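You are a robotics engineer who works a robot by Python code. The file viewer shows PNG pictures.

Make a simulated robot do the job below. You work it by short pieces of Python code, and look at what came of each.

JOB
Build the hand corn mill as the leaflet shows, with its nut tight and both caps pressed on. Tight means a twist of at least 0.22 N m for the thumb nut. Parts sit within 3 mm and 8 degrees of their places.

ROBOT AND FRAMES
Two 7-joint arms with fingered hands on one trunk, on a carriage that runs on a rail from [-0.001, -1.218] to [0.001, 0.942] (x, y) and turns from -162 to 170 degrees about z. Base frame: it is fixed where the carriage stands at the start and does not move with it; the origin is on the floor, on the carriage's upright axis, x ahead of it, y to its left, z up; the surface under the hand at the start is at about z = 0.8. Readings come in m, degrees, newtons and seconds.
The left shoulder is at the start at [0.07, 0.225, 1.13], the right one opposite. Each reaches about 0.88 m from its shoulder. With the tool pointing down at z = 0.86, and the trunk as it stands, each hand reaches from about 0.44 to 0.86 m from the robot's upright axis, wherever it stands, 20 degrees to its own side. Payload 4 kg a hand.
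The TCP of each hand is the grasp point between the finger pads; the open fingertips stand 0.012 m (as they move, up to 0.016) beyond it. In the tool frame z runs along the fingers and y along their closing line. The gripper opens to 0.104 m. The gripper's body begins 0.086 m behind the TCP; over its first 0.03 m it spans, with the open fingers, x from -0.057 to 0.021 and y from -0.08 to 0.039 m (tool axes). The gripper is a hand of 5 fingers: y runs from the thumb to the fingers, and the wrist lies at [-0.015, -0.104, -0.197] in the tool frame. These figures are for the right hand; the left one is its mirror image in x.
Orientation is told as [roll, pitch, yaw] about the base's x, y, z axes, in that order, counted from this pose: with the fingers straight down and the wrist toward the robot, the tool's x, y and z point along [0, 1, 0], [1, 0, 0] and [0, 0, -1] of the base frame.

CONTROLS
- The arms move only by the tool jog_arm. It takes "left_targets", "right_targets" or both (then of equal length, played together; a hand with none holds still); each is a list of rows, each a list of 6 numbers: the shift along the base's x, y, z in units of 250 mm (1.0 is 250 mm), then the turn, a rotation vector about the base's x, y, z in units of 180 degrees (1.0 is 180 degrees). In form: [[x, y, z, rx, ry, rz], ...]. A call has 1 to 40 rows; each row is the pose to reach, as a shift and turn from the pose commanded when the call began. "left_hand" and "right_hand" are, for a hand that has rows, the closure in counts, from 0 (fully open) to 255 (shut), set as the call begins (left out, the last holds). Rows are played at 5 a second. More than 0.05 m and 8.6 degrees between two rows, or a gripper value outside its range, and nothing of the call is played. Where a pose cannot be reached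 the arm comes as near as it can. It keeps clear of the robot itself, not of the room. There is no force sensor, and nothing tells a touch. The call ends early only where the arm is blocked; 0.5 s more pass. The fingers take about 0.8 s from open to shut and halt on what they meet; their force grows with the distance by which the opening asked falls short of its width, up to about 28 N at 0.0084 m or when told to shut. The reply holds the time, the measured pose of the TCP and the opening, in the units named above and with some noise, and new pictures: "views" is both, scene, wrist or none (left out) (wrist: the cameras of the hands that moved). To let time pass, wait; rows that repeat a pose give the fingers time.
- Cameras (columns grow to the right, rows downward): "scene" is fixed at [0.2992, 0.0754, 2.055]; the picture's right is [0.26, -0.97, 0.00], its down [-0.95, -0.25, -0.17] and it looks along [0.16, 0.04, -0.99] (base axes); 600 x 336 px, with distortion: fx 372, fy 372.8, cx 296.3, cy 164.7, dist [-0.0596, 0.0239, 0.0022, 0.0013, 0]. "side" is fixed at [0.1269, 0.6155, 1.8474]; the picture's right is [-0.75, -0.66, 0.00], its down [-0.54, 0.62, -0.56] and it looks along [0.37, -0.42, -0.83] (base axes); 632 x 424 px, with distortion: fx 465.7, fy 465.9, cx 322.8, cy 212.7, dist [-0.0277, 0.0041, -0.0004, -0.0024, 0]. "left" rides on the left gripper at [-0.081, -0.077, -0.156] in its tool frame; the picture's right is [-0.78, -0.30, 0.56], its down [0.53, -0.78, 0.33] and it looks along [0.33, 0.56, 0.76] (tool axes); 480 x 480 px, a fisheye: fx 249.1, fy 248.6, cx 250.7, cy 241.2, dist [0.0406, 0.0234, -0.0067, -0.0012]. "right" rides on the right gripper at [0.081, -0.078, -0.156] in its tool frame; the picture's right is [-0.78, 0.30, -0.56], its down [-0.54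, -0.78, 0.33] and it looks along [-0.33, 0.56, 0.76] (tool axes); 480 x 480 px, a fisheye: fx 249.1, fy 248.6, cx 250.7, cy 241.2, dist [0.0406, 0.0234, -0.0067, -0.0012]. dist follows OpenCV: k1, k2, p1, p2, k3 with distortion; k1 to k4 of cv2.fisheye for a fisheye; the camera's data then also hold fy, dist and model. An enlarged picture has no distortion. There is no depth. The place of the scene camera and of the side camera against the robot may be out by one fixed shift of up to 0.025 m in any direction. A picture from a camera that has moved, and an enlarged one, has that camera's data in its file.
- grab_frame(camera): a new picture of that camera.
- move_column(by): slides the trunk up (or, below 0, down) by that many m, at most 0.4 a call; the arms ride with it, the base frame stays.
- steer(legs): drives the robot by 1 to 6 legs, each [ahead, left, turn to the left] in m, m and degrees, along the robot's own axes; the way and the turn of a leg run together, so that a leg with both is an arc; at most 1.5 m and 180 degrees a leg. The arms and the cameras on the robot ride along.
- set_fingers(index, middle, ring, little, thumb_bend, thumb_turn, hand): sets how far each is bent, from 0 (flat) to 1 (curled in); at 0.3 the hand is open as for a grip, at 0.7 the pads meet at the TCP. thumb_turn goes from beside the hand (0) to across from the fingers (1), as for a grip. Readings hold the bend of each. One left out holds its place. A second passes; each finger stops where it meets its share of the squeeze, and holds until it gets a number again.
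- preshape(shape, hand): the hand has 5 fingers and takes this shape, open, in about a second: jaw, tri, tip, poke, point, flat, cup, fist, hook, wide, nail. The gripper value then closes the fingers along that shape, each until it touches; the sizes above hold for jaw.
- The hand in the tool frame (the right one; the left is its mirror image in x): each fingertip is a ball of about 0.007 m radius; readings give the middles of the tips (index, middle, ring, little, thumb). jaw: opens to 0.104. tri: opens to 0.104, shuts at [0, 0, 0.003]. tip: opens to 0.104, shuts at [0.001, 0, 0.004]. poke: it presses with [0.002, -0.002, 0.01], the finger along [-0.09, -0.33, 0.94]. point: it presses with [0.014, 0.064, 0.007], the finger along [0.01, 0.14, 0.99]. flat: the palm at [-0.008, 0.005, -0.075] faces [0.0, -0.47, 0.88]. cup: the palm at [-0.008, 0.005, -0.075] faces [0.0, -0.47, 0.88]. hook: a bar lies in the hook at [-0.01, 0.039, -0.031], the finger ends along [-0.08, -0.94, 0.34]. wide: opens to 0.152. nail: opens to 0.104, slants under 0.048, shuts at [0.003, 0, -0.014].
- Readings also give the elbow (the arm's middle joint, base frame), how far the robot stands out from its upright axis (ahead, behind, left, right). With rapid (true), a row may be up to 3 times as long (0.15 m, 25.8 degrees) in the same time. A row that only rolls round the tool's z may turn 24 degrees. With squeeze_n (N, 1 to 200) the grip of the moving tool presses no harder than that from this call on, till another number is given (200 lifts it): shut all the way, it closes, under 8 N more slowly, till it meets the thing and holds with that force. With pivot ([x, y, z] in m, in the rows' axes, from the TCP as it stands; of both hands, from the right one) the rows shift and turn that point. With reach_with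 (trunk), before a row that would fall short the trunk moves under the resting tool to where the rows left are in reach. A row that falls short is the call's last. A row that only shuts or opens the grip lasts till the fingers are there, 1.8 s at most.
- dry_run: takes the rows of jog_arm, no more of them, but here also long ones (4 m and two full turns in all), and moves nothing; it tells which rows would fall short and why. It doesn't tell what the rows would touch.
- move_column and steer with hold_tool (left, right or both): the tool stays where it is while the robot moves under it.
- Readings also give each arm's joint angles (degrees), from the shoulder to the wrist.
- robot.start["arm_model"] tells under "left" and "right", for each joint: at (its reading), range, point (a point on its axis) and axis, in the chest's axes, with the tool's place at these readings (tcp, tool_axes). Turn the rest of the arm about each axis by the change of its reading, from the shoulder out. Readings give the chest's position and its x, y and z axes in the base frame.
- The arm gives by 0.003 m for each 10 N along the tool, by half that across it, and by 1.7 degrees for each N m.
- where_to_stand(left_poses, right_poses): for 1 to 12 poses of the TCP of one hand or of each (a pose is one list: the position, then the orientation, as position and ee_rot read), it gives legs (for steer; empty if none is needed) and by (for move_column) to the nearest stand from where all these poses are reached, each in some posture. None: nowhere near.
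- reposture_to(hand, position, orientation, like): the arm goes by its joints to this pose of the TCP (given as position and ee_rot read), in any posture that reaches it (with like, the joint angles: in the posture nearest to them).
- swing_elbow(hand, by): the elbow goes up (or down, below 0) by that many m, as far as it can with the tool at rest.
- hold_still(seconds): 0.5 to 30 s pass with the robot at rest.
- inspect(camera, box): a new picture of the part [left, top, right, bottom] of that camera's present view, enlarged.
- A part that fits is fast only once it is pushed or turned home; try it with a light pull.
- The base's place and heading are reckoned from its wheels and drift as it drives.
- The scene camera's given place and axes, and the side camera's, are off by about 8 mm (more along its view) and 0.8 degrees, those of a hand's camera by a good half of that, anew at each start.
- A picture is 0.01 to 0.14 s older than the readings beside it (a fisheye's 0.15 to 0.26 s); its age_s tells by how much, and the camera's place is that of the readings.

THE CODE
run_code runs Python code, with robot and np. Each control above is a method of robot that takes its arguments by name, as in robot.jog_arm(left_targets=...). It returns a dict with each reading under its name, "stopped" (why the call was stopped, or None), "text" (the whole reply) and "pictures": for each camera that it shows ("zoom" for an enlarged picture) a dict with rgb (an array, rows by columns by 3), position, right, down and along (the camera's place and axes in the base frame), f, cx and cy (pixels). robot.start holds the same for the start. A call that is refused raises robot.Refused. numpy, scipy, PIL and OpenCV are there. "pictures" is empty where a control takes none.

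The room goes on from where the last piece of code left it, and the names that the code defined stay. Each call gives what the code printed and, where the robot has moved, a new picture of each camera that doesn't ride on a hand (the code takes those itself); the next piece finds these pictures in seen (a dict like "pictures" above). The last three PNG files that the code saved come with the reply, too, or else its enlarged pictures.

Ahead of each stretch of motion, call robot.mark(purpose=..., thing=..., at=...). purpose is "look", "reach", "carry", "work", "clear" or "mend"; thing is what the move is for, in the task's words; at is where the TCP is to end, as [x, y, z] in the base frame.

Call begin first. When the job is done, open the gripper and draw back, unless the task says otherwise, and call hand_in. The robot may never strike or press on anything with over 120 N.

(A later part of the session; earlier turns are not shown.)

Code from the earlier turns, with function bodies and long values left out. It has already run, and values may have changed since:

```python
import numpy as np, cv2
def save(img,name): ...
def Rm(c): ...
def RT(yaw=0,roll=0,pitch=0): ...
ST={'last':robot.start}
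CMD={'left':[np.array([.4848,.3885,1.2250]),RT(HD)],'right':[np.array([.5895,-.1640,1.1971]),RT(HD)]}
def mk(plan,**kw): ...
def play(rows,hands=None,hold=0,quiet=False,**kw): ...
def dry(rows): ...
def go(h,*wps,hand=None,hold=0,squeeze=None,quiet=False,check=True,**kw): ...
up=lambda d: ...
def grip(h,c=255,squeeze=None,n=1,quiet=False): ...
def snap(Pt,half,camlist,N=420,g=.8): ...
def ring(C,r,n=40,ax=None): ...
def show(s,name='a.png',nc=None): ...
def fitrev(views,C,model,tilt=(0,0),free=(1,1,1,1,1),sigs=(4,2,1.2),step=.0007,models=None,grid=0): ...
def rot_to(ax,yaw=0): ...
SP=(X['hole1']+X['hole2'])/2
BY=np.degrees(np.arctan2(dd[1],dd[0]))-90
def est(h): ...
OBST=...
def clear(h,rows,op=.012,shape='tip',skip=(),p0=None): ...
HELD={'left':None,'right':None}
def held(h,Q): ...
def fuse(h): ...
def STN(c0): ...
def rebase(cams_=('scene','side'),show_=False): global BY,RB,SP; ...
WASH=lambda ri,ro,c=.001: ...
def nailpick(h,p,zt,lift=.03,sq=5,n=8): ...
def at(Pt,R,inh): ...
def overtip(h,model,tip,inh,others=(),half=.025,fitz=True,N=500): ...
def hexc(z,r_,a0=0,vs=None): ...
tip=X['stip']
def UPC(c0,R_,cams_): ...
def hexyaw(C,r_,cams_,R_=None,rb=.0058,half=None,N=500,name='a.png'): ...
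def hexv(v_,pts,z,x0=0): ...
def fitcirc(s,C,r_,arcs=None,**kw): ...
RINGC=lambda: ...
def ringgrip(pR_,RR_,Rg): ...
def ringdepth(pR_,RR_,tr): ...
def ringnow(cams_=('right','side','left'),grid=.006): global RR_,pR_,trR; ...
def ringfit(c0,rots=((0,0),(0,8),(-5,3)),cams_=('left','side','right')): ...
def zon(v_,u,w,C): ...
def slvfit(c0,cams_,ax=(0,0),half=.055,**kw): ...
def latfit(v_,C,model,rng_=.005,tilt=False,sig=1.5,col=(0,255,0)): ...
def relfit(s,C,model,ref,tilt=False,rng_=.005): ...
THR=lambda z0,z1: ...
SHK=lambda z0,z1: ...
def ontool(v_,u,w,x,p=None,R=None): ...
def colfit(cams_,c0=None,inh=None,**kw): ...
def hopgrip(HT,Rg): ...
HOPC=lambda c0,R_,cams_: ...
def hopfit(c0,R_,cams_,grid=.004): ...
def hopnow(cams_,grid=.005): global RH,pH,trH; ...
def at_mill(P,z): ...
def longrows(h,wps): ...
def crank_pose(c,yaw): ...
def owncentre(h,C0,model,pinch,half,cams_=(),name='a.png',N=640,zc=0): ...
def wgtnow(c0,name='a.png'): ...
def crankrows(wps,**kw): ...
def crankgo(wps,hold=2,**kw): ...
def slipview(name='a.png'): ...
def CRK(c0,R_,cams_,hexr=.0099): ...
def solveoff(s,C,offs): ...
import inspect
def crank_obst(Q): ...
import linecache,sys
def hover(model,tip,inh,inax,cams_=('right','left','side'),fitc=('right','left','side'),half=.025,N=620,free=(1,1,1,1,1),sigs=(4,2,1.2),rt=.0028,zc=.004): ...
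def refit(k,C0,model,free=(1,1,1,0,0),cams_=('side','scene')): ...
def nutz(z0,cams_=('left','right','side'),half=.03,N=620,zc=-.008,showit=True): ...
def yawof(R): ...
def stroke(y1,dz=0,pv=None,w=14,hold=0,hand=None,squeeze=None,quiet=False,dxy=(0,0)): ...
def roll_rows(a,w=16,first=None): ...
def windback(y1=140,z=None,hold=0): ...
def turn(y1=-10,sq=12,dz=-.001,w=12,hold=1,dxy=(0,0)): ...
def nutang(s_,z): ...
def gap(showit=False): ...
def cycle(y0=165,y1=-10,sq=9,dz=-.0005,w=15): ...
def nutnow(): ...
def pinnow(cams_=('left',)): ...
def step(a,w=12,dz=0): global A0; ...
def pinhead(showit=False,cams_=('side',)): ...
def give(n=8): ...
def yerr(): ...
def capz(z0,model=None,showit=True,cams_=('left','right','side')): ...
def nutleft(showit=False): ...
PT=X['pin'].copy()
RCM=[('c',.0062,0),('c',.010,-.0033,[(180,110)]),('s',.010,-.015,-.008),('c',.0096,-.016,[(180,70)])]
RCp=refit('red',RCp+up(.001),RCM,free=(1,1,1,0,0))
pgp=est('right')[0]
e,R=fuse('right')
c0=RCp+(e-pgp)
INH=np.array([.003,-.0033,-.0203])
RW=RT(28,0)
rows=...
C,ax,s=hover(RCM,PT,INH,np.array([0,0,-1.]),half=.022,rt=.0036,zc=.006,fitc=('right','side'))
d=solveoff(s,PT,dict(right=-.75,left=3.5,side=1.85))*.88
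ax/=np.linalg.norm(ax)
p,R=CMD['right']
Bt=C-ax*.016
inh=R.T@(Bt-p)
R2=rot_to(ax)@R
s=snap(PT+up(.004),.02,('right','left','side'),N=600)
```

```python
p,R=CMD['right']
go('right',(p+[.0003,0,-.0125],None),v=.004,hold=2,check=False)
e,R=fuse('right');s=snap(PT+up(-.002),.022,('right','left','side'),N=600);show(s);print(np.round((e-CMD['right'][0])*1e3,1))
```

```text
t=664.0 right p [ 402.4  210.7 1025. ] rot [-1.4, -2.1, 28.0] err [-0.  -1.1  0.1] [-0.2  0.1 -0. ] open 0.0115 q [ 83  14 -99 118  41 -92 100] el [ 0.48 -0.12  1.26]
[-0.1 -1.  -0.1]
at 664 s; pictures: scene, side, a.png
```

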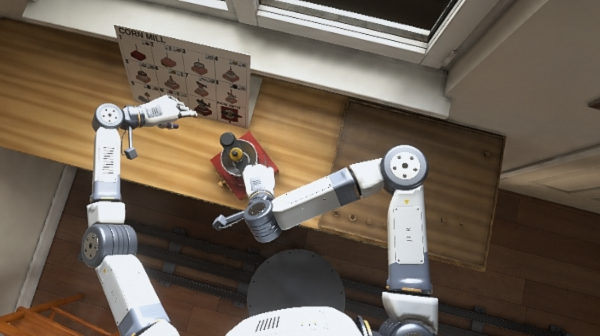

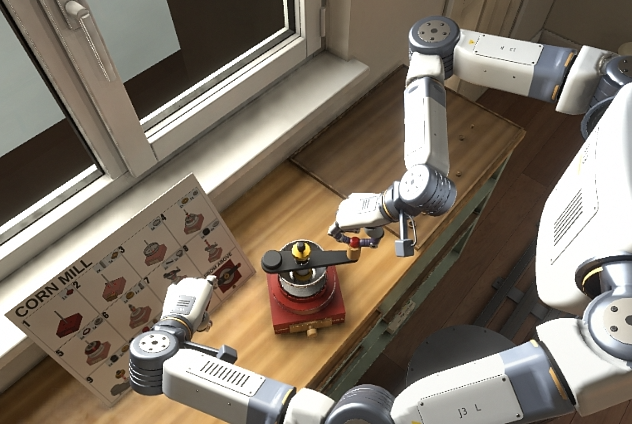

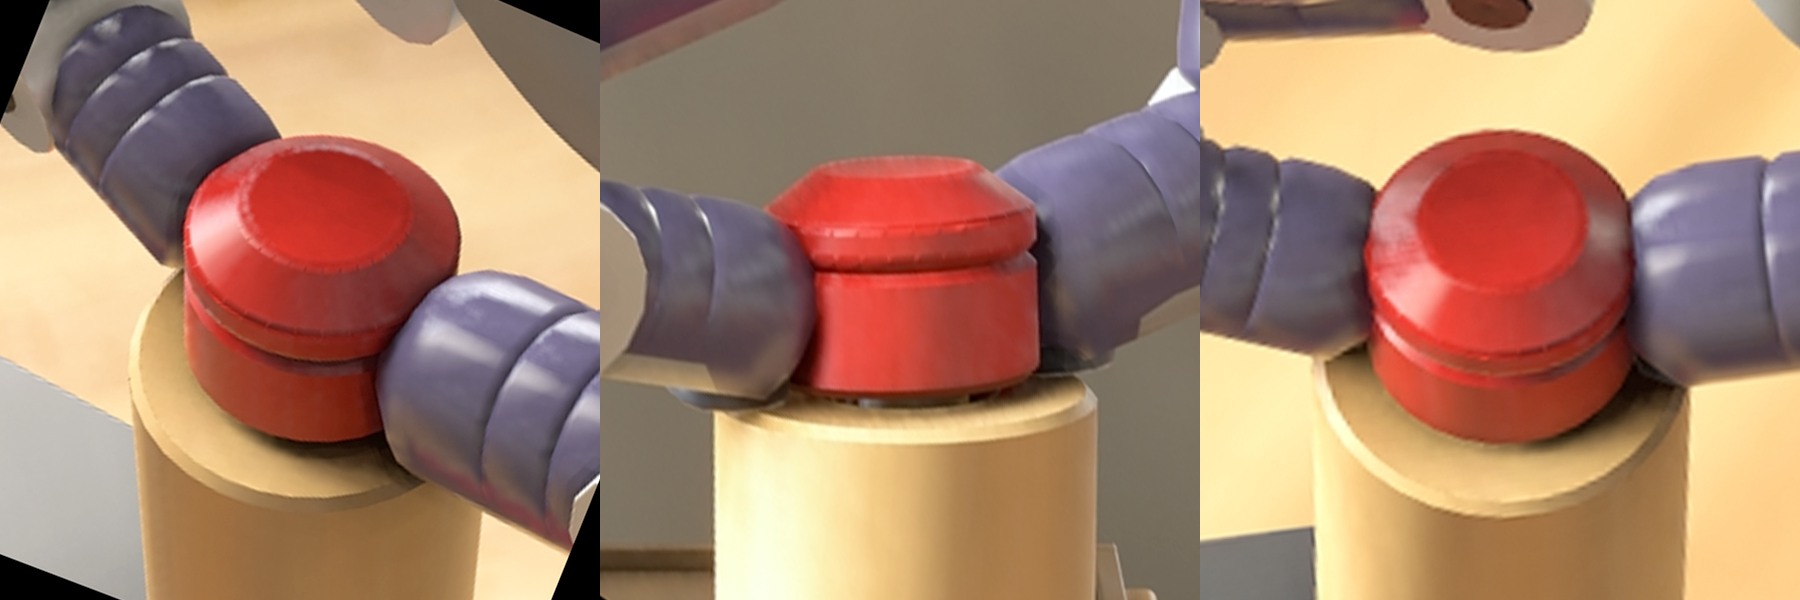

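```python
HELD['right']=None
CT2=np.r_[PT[:2],PT[2]+.008];Rp=RT(28,0,-12);PB=np.array([.0021,-.0001,.0027])
robot.mark(purpose='work',thing='red cap',at=(CT2+up(.007)-Rp@PB).tolist())
grip('right',171,12,n=1,quiet=True)
def redz(z0,showit=True,cams_=('left','right','side')):
    s=snap(np.r_[PT[:2],1.034],.026,cams_,N=620);l={'left':s['left']}
    G_,_=fitrev(l,np.r_[PT[:2],z0-.017],[('c',.013,0,[(180,110)]),('c',.014,-.001,[(180,90)]),('s',.014,-.015,-.002)],free=(1,0,1,0,0),sigs=(5,2,1.3),step=.0003,grid=.003)
    C,_=fitrev(l,np.r_[G_[:2],G_[2]+.017],RCM[1:],free=(1,0,1,0,0),sigs=(4,2,1.3),step=.0003,grid=.0015)
    e,R=fuse('right');print('cap top above grip top %.2f; grip top %.4f, lateral %.2f'%((C[2]-G_[2])*1e3,G_[2],(C[0]-G_[0])*1e3),'err',np.round((e-CMD['right'][0])*1e3,1),'cap-tcp',round((C[2]-e[2])*1e3,1))
    if showit: show(s)
    return C[2]
p,R=CMD['right']
go('right',(p+up(.018),R),(CT2+up(.028)-Rp@PB,Rp),v=.02,blend=.004,quiet=True)
r=robot.preshape(shape='poke',hand='right');ST['last']=r
go('right',(CT2+up(.007+.005)-Rp@PB+[-.0008,-.0003,0],Rp),v=.007,hold=2,check=False)
z0=redz(CT2[2])
```

```text
t=669.5 right p [ 394.4  213.7 1060.8] rot [0.1, -11.9, 27.8] err [ 0.1  1.6 -1.2] [ 0.   0.1 -0.2] open 0.0001 q [  85   13 -100  124   33  -98  105] el [ 0.48 -0.11  1.27]
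cap top above grip top 16.56; grip top 1.0310, lateral 0.36 err [-0.2  1.2 -0.5] cap-tcp -13.9
at 670 s; pictures: scene, side, a.png
```

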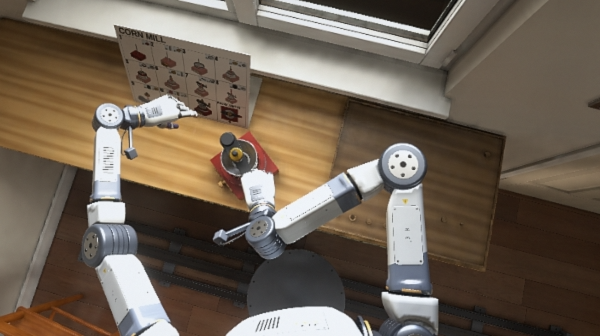

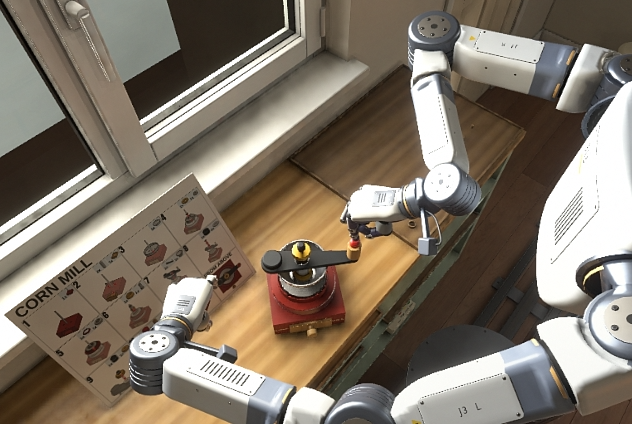

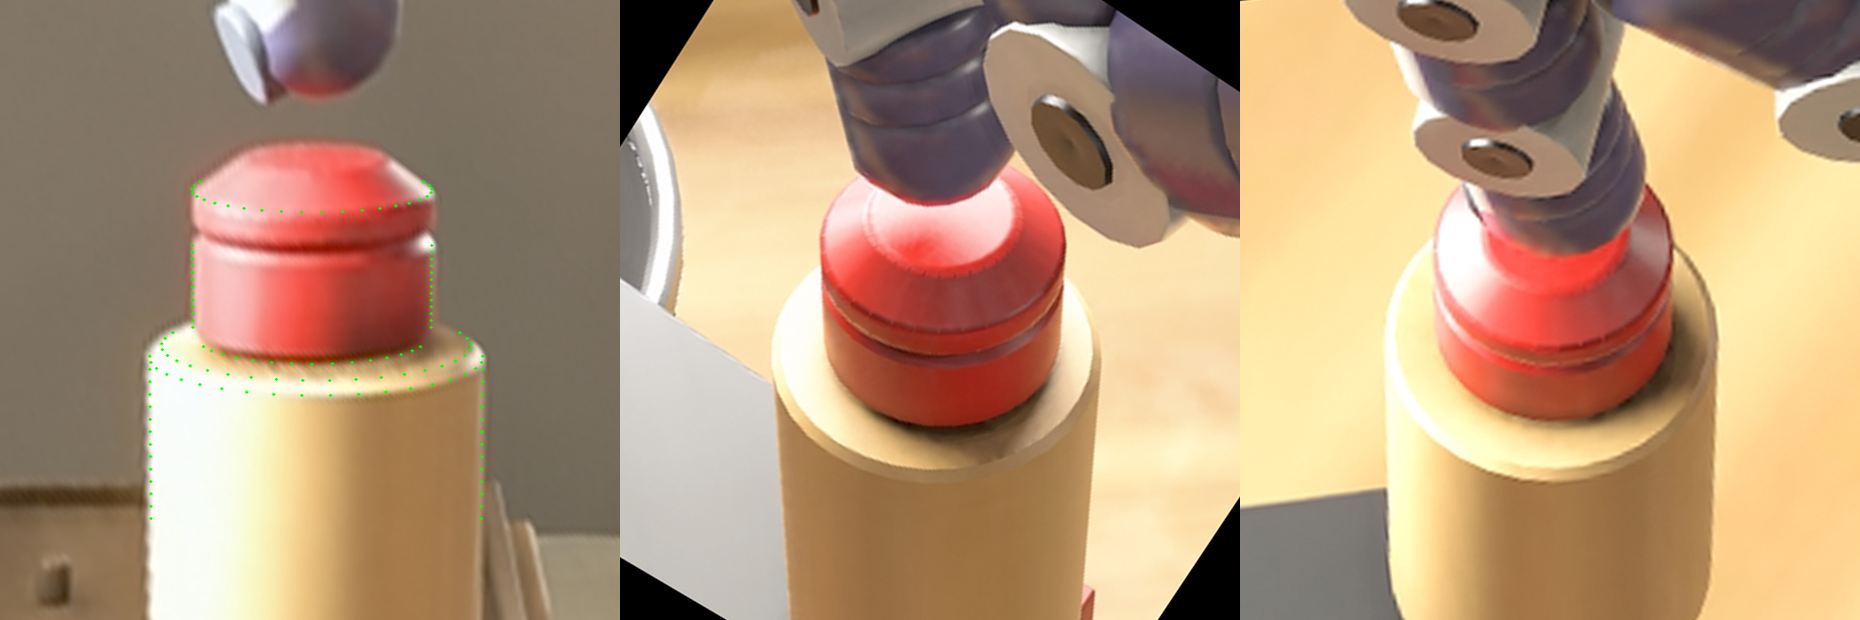

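```python
p,R=CMD['right']
go('right',(p+[.0005,-.0005,-.0135],None),v=.004,hold=2,check=False)
z1=redz(z0-.001);nutleft();rebase(('side',))
s2=snap(np.array([.44,.26,.96]),.12,('left','side'),N=800);show(s2,'b.png')
```

```text
t=671.0 right p [ 395.5  213.2 1054.1] rot [0.4, -12.5, 27.7] err [0.7 1.6 5.6] [ 0.6 -0.3 -0.2] open 0.0001 q [  84   13 -100  124   31  -97  106] el [ 0.48 -0.11  1.27]
cap top above grip top 16.58; grip top 1.0297, lateral 0.44 err [0.5 1.7 5.4] cap-tcp -7.6
edges px [138 210 215 226 363 534 671 731] centre 431.9
base moved [-0.01 -0.31  0.  ] -0.04 tip {'side': array([-3.1 ,  2.56,  0.  ])}
at 671 s; pictures: scene, side, a.png, b.png
```

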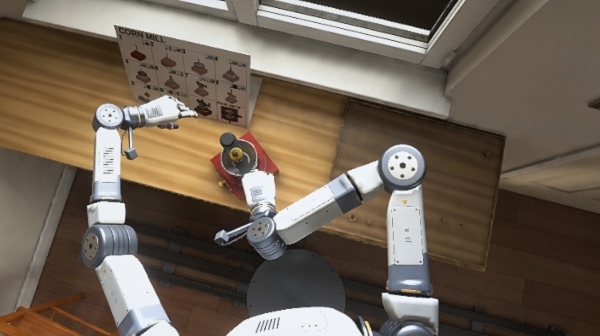

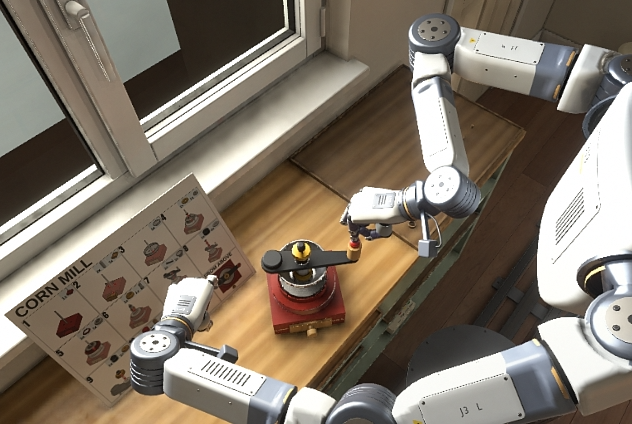

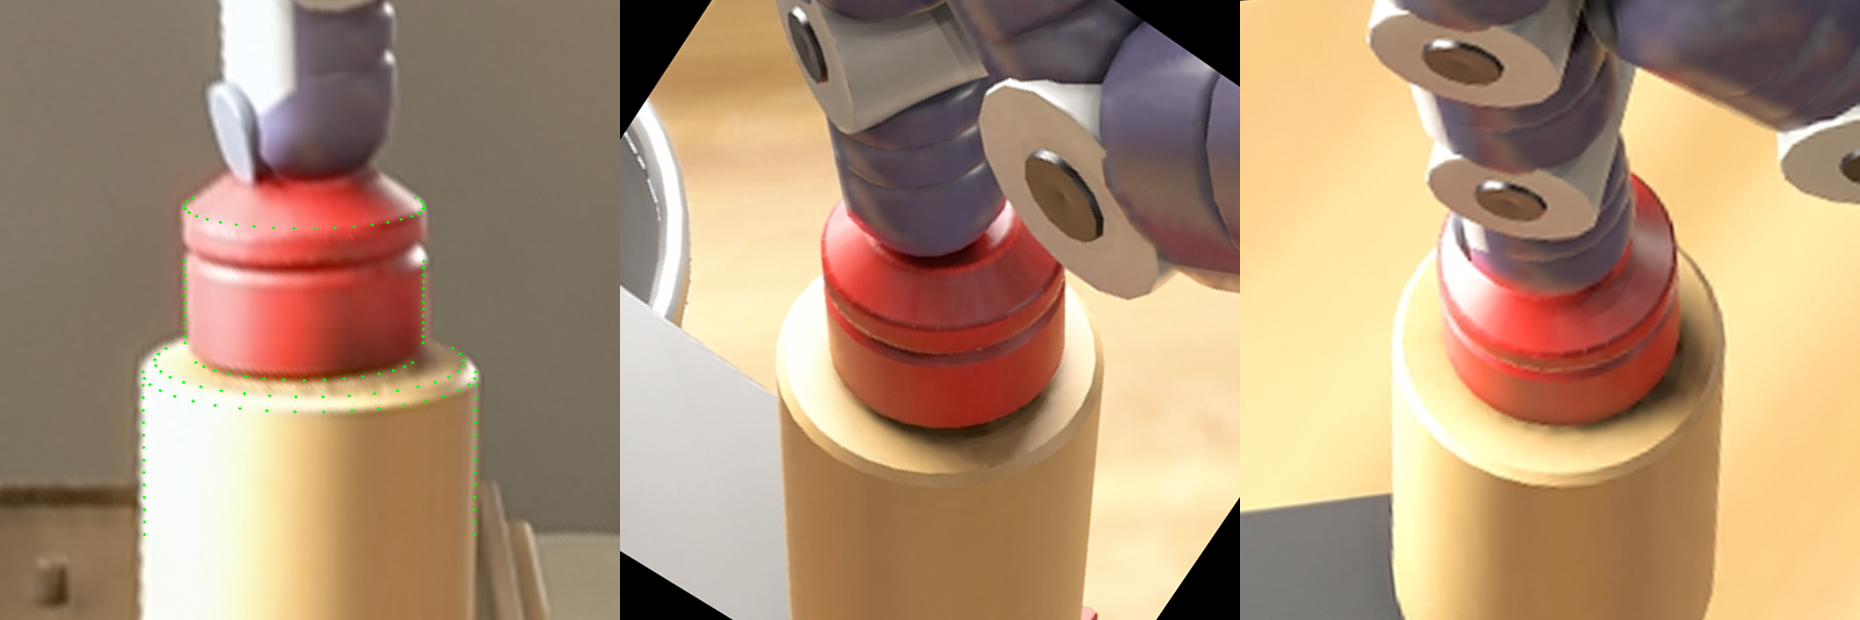

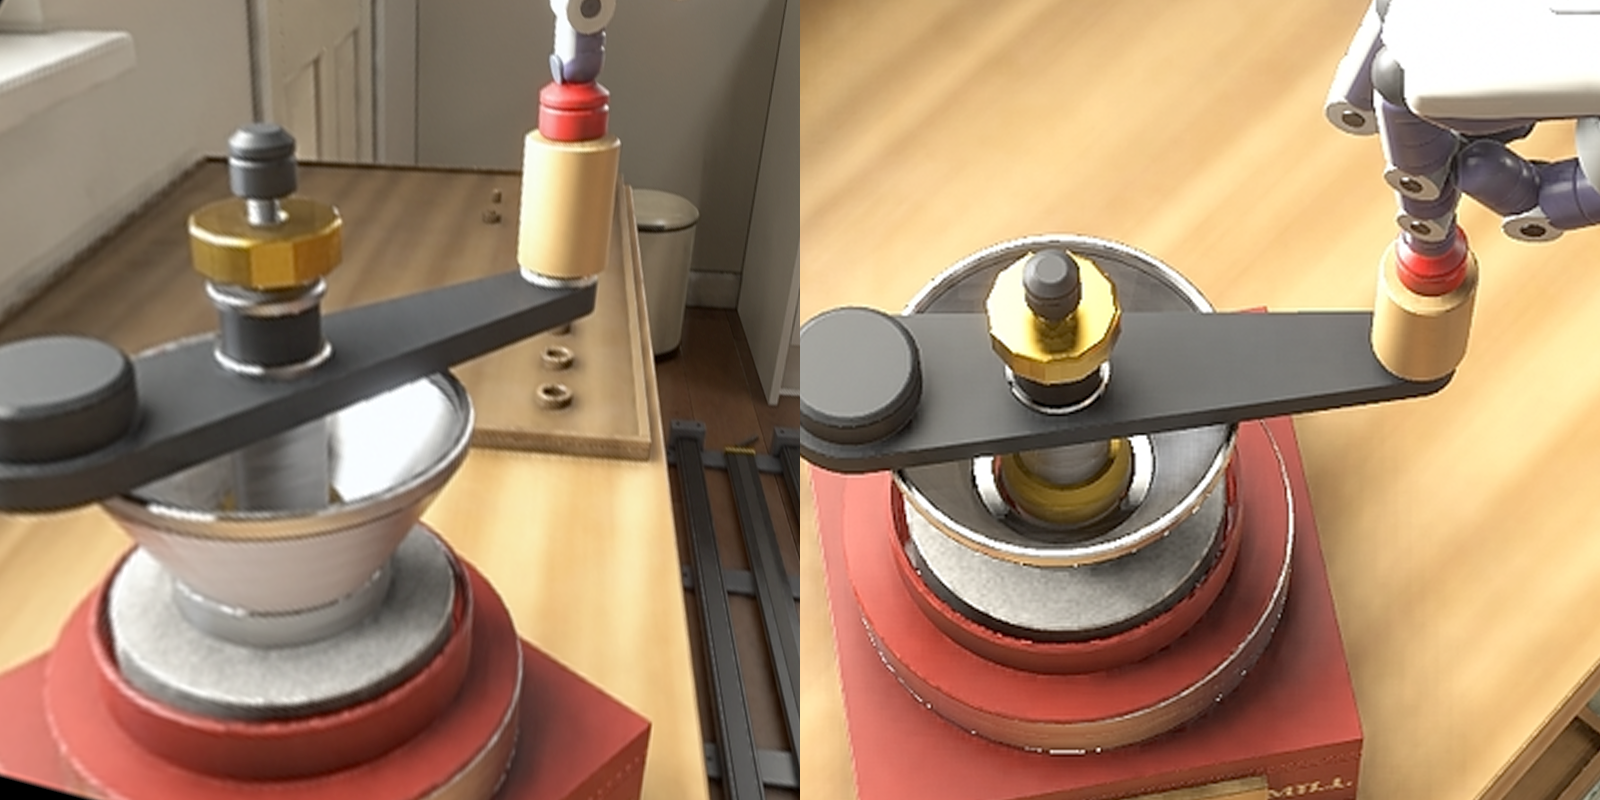

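```python
p,R=CMD['right']
go('right',(p+[0,0,-.0042],None),v=.004,hold=1,check=False)
z1=redz(z0-.002,showit=False)
p,R=CMD['right'];Rt_=RT(28);NLc=np.array([.0025,-.002,-.0148])
go('right',(p+up(.018),R),(CT2+up(.034)-Rt_@NLc,Rt_),v=.02,blend=.003,quiet=True)
r=robot.preshape(shape='nail',hand='right');ST['last']=r
z0=redz(CT2[2],showit=False)
pc_=CT2+up(-.0052)-Rt_@NLc
go('right',(pc_,Rt_),hand=178,v=.014,vend=.004,hold=1,check=False)
r=grip('right',255,3,n=4);z1=redz(z0,showit=False);e1=est('right')[0]
go('right',(CMD['right'][0]+up(.004),None),v=.003,hold=2,check=False)
z2=redz(z0);print('hand rose',np.round((est('right')[0]-e1)*1e3,1))
```

```text
t=671.9 right p [ 393.7  213.5 1053.4] rot [0.7, -12.8, 27.7] err [-1.1  1.9  9.1] [ 1.  -0.4 -0.1] open 0.0001 q [  84   13 -101  124   30  -98  106] el [ 0.48 -0.11  1.26]
cap top above grip top 16.45; grip top 1.0285, lateral 0.35 err [-0.2  2.1  9.1] cap-tcp -8.4
cap top above grip top 16.78; grip top 1.0301, lateral 0.47 err [-0.7 -0.5 -1.2] cap-tcp -18.4
t=676.0 right p [ 397.4  212.5 1025.2] rot [0.1, -0.1, 27.9] err [-0.1 -0.7 -2.1] [ 0.1 -0.  -0.1] open 0.0363 q [ 82  15 -98 117  42 -90  99] el [ 0.48 -0.12  1.25]
t=677.8 right p [ 397.3  212.3 1025.5] rot [0.1, -0.1, 27.9] err [-0.2 -0.9 -1.8] [ 0.1 -0.  -0.1] open 0.014 q [ 82  15 -98 117  42 -90  99] el [ 0.48 -0.12  1.25]
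  tips [0.0031, 0.0129, -0.0133] [0.0016, -0.0181, -0.0148] [0.73, 0.97, 0.98, 1.0, 0.5, 1.0]
cap top above grip top 16.87; grip top 1.0304, lateral 0.10 err [-0.1 -0.9 -1.9] cap-tcp 21.8
t=678.8 right p [ 397.2  211.9 1028.5] rot [0.1, -0.1, 27.9] err [-0.3 -1.3 -2.8] [ 0.1 -0.  -0.1] open 0.0135 q [ 82  15 -97 117  42 -91  99] el [ 0.48 -0.12  1.25]
cap top above grip top 16.84; grip top 1.0310, lateral 0.09 err [-0.1 -0.7 -3.1] cap-tcp 19.6
hand rose [0.1 0.2 2.8]
at 679 s; pictures: scene, side, a.png
```

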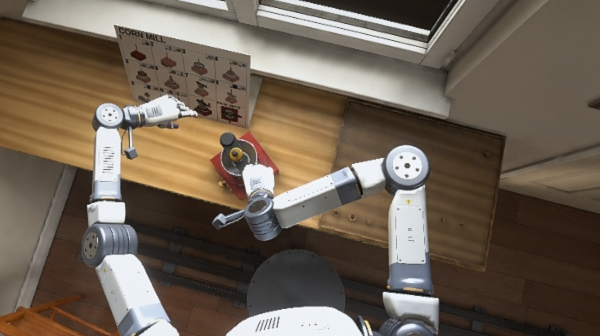

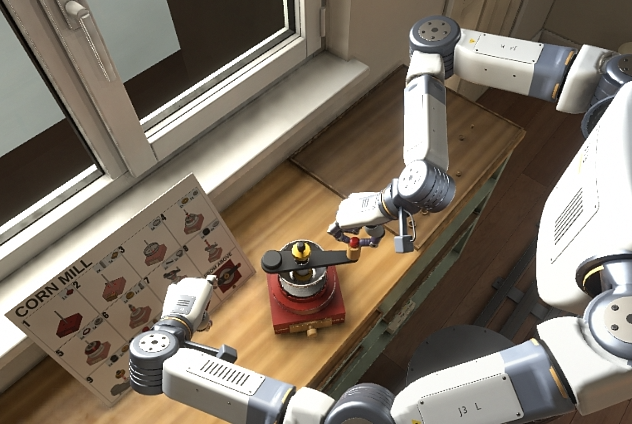

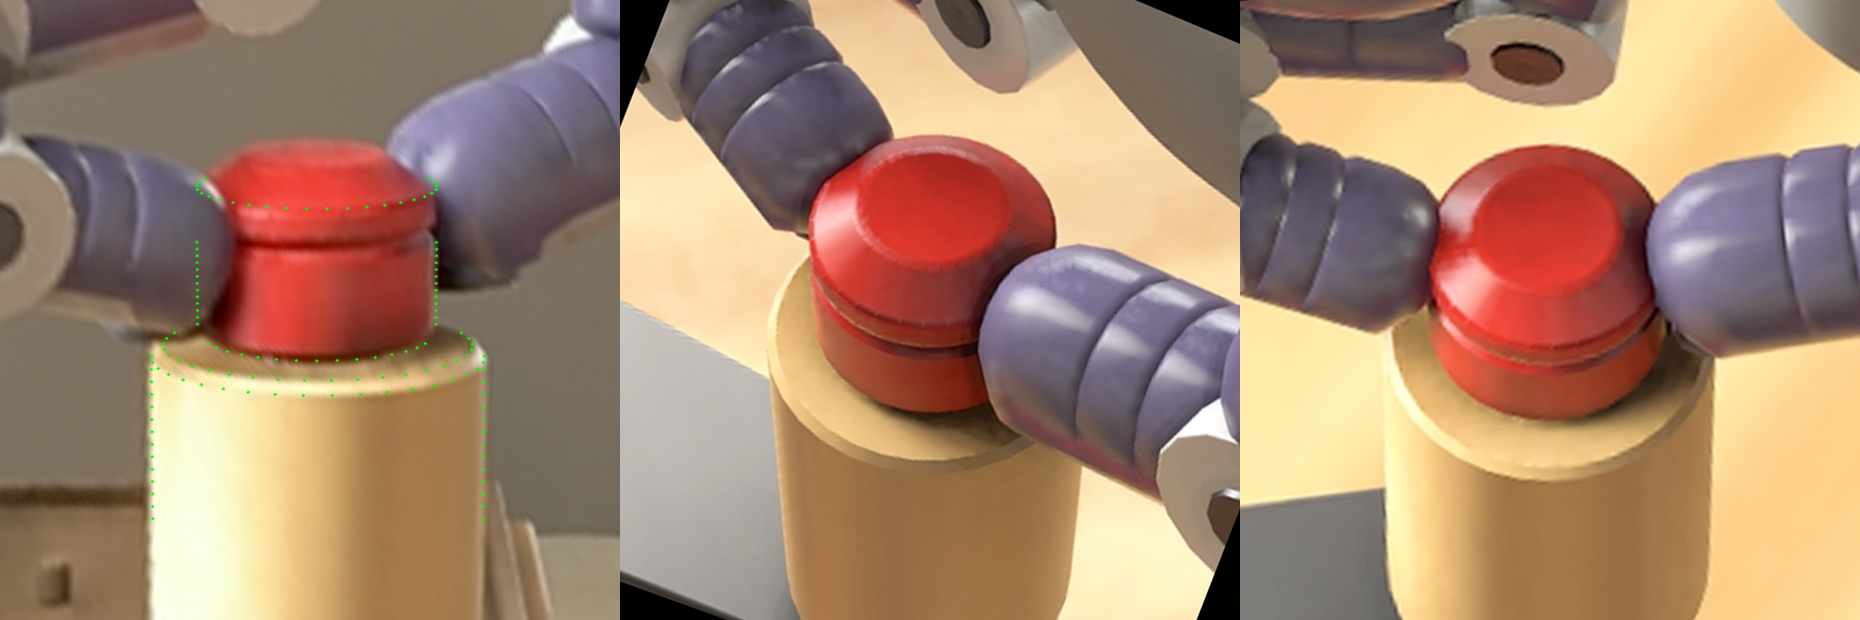

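```python
p,R=CMD['right'];pe=np.array([.47,.03,1.09])
robot.mark(purpose='clear',thing='red cap',at=pe.tolist())
grip('right',160,20,n=1,quiet=True)
go('right',(p+up(.025)+[.005,-.01,0],R),(pe,RT(25)),hand=100,blend=.008,hold=2)
fuse('right')
print(rebase(('scene','side')));nutleft()
s=snap(np.array([.455,.275,.93]),.15,('scene','side'),N=950);show(s,'a.png')
s2=snap(np.array([.455,.275,.93]),.15,('left','right'),N=950);show(s2,'b.png')
```

```text
t=682.3 right p [ 469.8   30.4 1089.4] rot [-0.2, 0.1, 25.3] err [-0.2  0.4 -0.6] [-0.2  0.   0.3] open 0.0631 q [ 89  53 -92 137  50 -83  84] el [ 0.45 -0.34  1.3 ]
base moved [-0.09  0.01  0.  ] 0.06 tip {'scene': array([-2.62, -3.17,  0.  ]), 'side': array([-2.78,  2.91,  0.  ])}
(array([-0.0001,  0.    ,  0.    ]), np.float64(0.062248973329240245))
edges px [151 224 230 240 378 549 745] centre 445.2
at 682 s; pictures: scene, side, a.png, b.png
```

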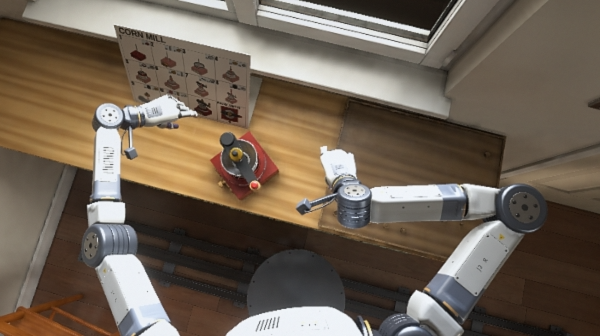

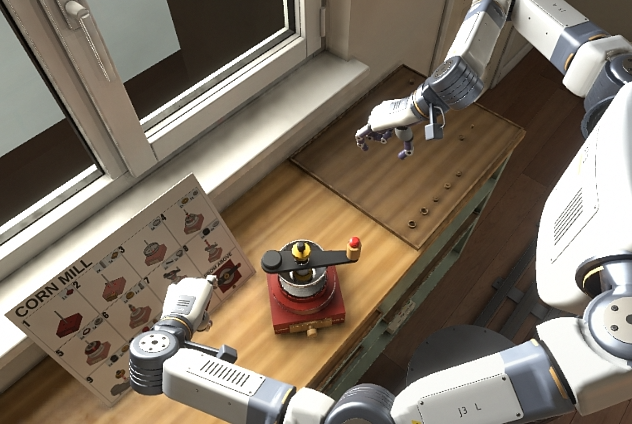

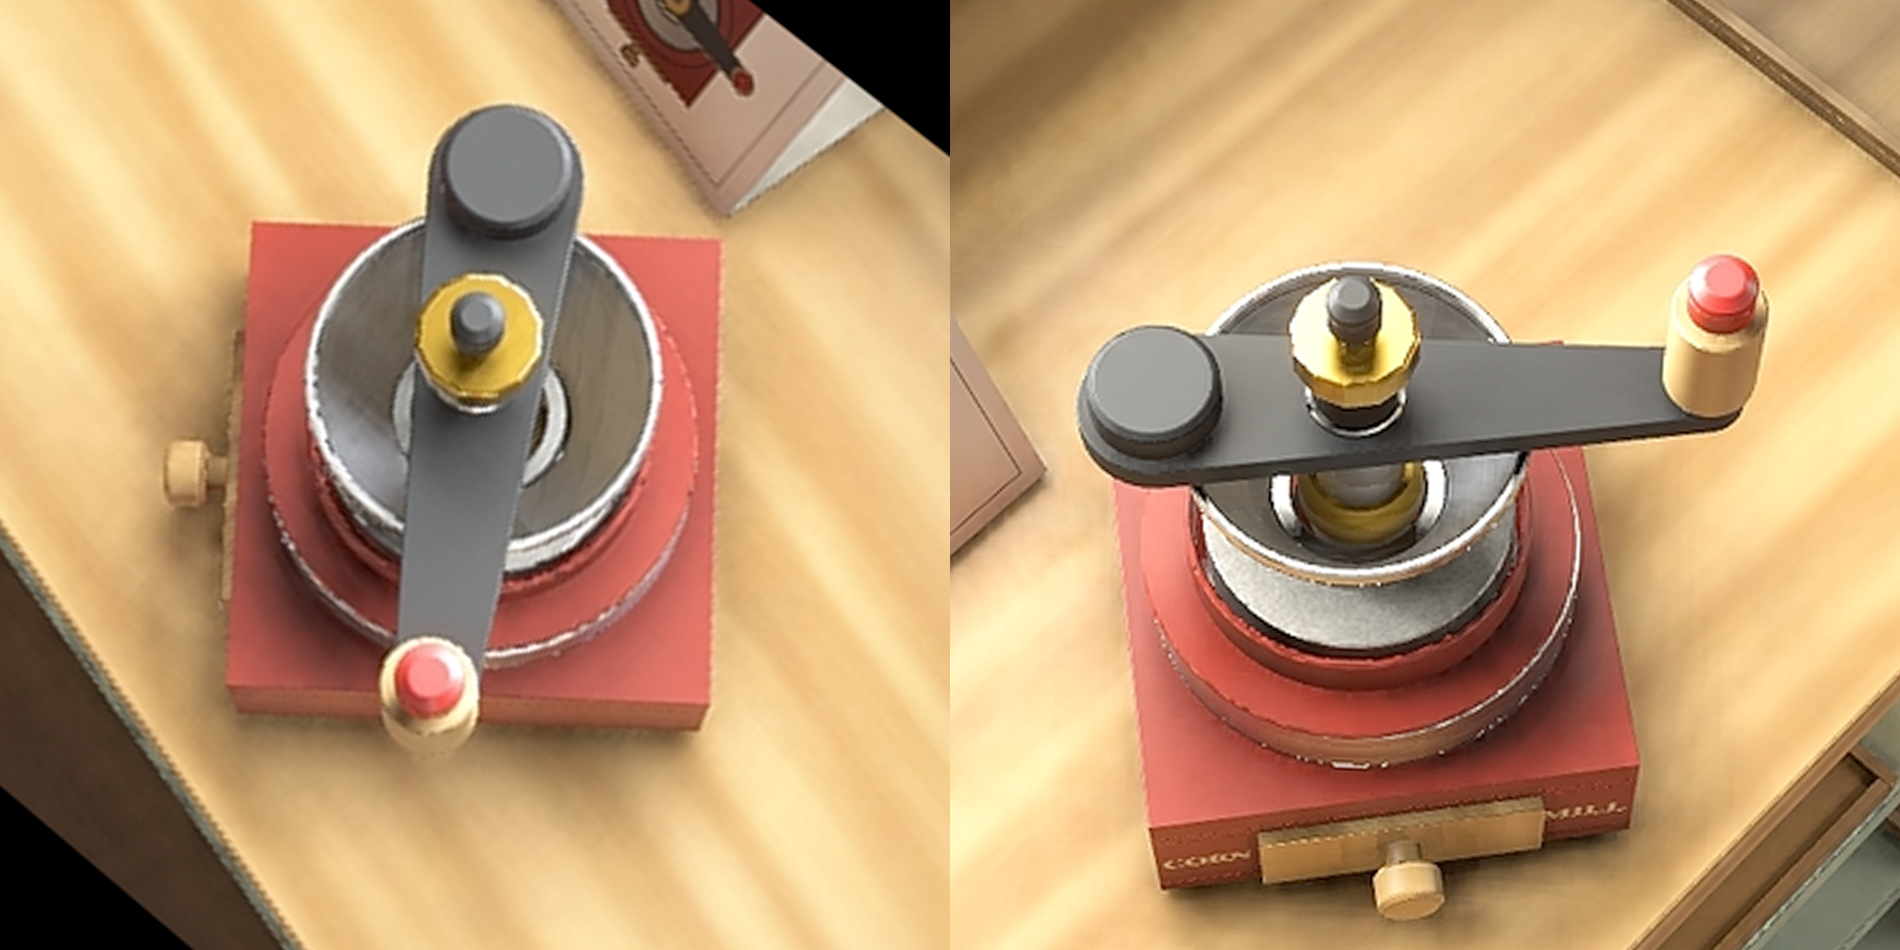

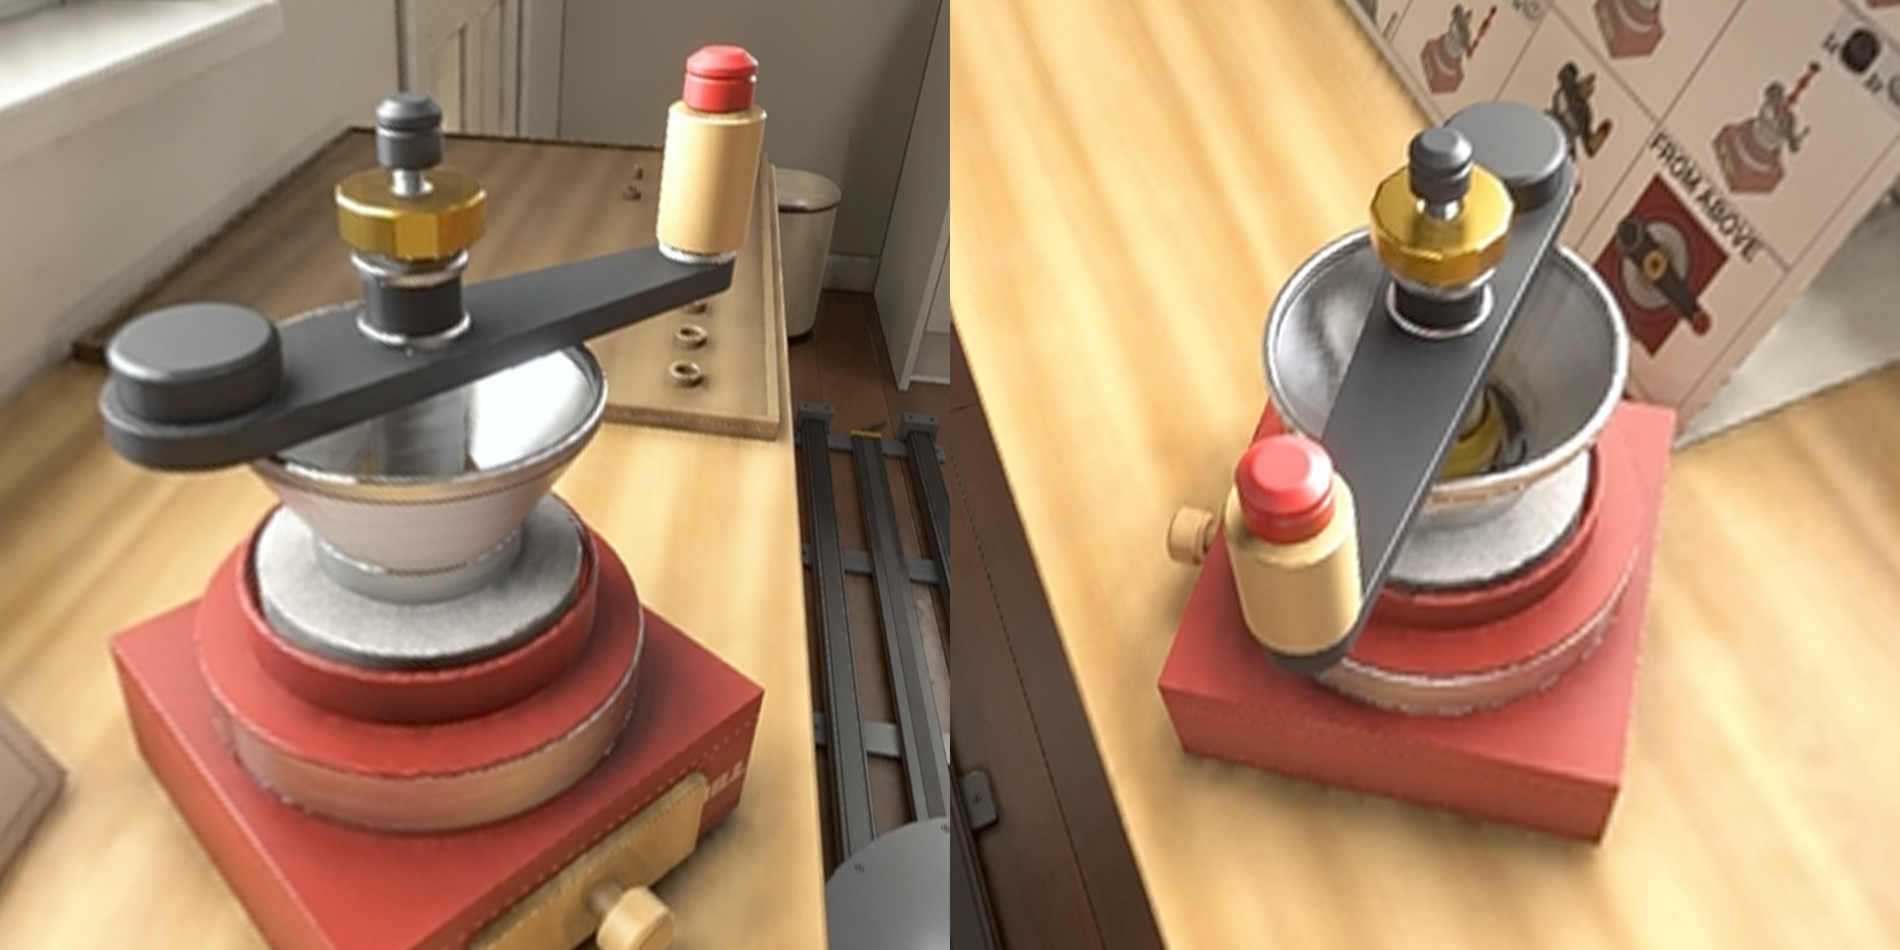

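```python
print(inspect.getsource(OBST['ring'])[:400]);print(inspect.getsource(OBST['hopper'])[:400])
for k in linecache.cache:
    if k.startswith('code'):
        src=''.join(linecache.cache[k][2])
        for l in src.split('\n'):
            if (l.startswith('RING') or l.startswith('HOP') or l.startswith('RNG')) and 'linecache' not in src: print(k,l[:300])
sr=snap(np.r_[PT[:2],1.04],.03,('scene','side'),N=500);C,_=fitrev(sr,np.r_[PT[:2],1.047],RCM,free=(1,1,1,0,0),sigs=(4,2,1.3));d=C[:2]-tip[:2];print('red cap',C,'heading',np.degrees(np.arctan2(d[1],d[0])),'nominal',BY-90)
a=robot.start['pictures']['scene']['rgb'];b=robot.grab_frame(camera='scene')['pictures']['scene']['rgb']
c=robot.start['pictures']['side']['rgb'];d_=robot.grab_frame(camera='side')['pictures']['side']['rgb']
save(np.hstack([cv2.resize(a,None,fx=1.6,fy=1.6),cv2.resize(b,None,fx=1.6,fy=1.6)]),'a.png');save(np.hstack([cv2.resize(c,None,fx=1.5,fy=1.5),cv2.resize(d_,None,fx=1.5,fy=1.5)]),'b.png')
```

```text
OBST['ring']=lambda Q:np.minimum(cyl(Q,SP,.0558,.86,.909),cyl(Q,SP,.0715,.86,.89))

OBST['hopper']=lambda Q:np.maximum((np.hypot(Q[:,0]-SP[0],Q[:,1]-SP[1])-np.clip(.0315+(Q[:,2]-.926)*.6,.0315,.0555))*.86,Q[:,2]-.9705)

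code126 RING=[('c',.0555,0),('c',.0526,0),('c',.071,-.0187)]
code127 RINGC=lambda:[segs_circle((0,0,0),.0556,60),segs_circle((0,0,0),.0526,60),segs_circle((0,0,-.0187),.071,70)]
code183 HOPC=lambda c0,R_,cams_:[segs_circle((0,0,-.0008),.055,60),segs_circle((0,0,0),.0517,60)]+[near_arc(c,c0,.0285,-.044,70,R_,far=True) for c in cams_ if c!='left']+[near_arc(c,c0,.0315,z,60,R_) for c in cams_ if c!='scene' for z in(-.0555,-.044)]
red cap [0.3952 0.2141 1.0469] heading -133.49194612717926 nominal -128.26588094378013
at 682 s; pictures: a.png, b.png
```

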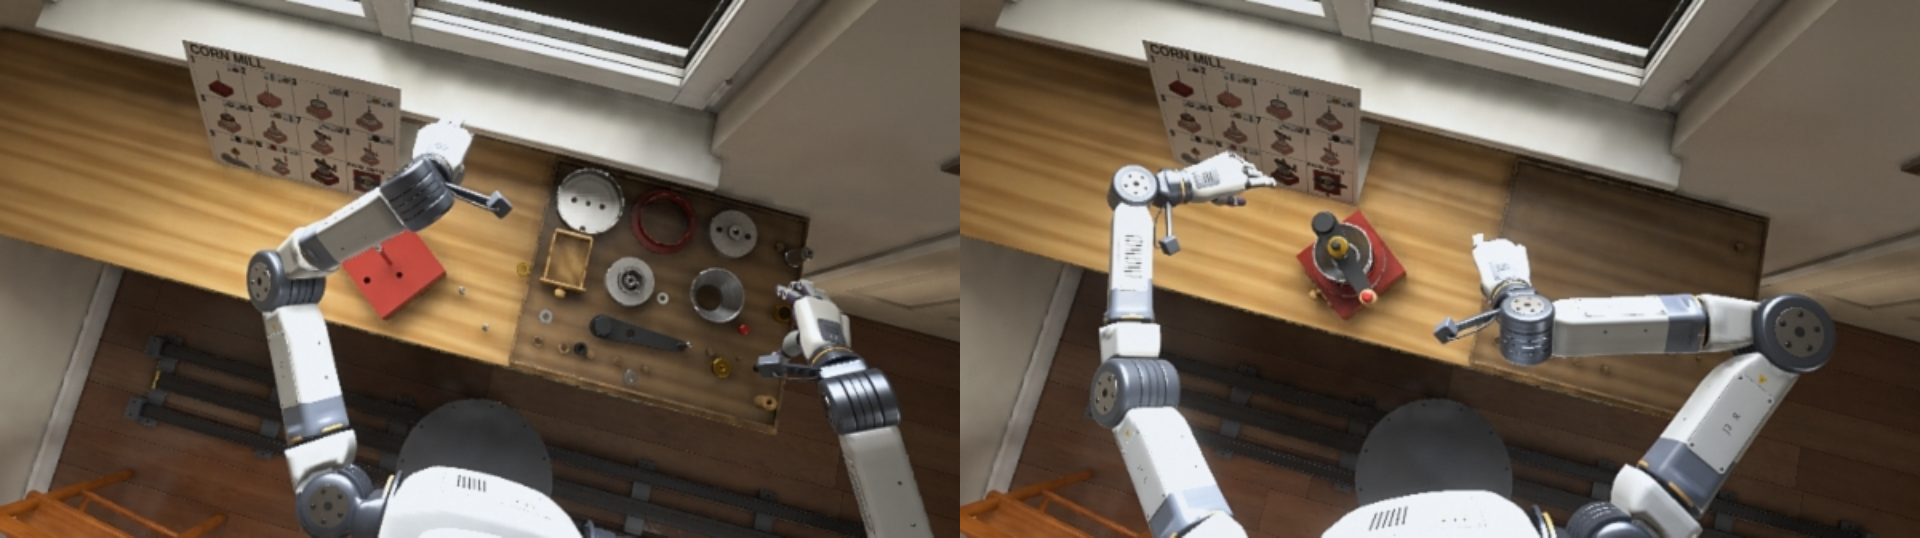

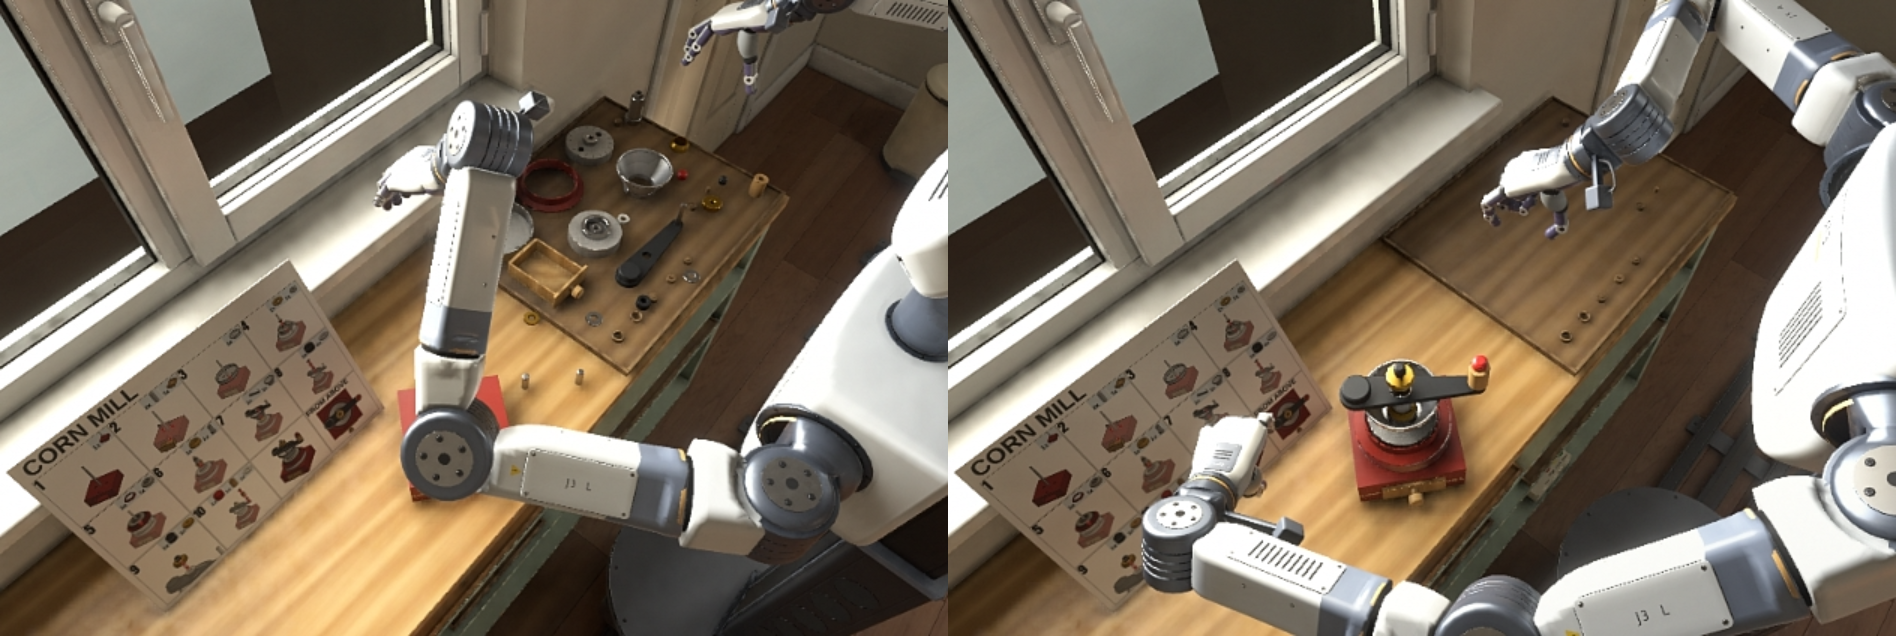

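```python
s=snap(np.r_[SP[:2],.92],.09,('side','scene','right'),N=660)
RG=[('c',.0555,0,[(180,65)]),('c',.071,-.0187,[(180,85)]),('c',.0555,-.0187,[(180,60)])]
C,ax=fitrev(s,np.r_[SP[:2],.9088],RG,free=(1,1,1,1,1),sigs=(2,1.2),step=.0004);print('ring',np.round((C-SP*[1,1,0])*1e3,1),'tilt',np.degrees(np.arccos(ax[2])))
C,ax=fitrev(s,np.r_[SP[:2],.970],[('c',.055,-.0008),('c',.0517,0)],free=(1,1,1,1,1),sigs=(2,1.2),step=.0004);print('hopper',np.round((C-SP*[1,1,0])*1e3,1),'tilt',np.degrees(np.arccos(ax[2])))
show(s);r=ST['last'];print(r['left_opening'],r['right_opening'],r['left_position'],r['right_position'])
```

```text
ring [  0.3   0.  908.2] tilt 1.3025588845617933
hopper [  0.   -1.  969.8] tilt 3.100897115025855
0.0583 0.0631 [0.5359, 0.4761, 0.9774] [0.4698, 0.0304, 1.0894]
at 682 s; pictures: a.png
```

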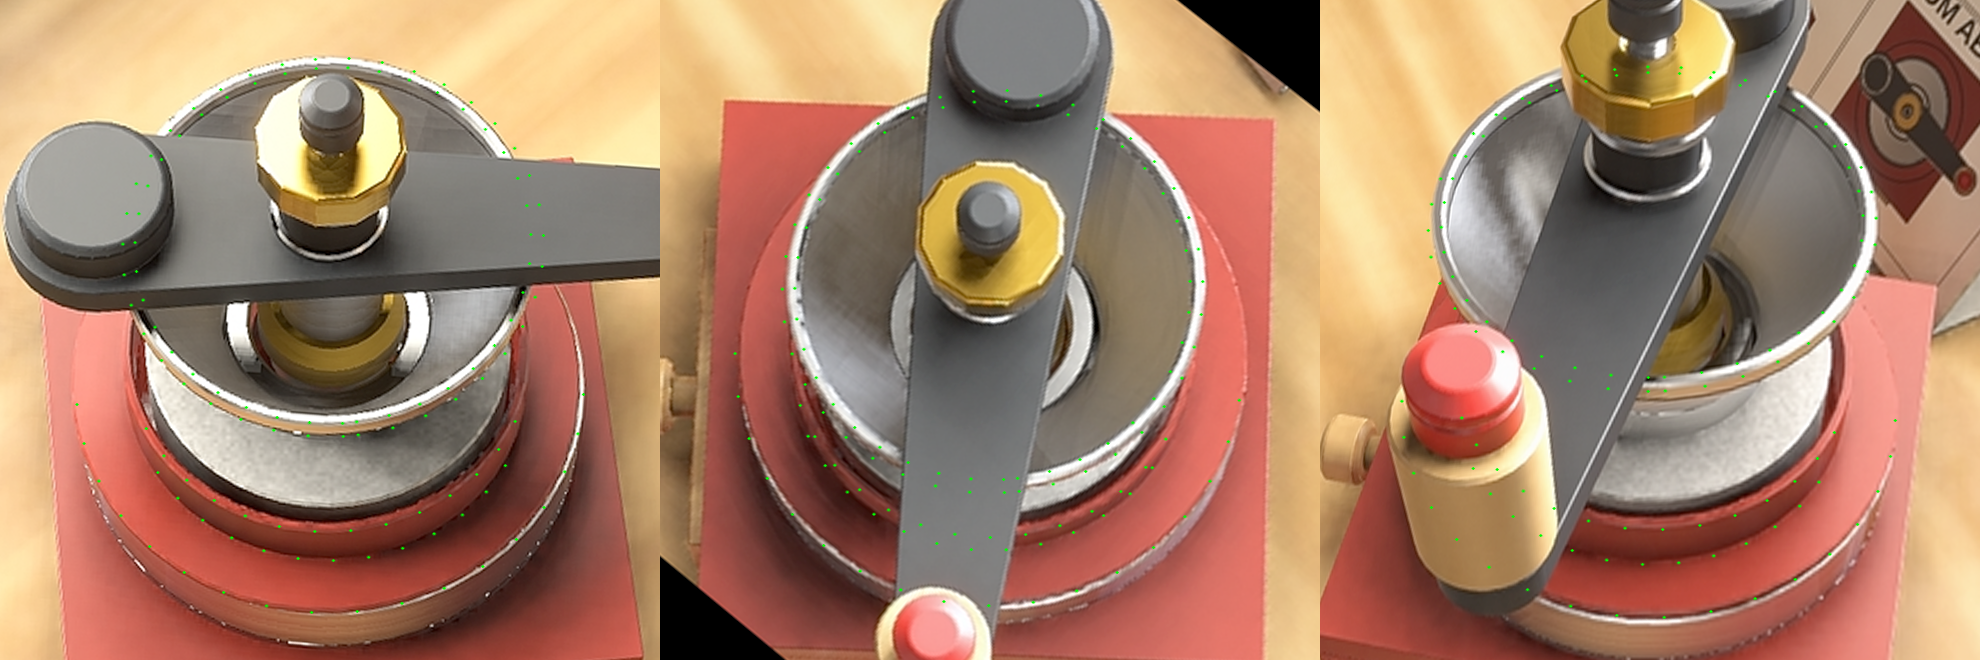

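Request:
hand_in()

```text
Handed in.
```

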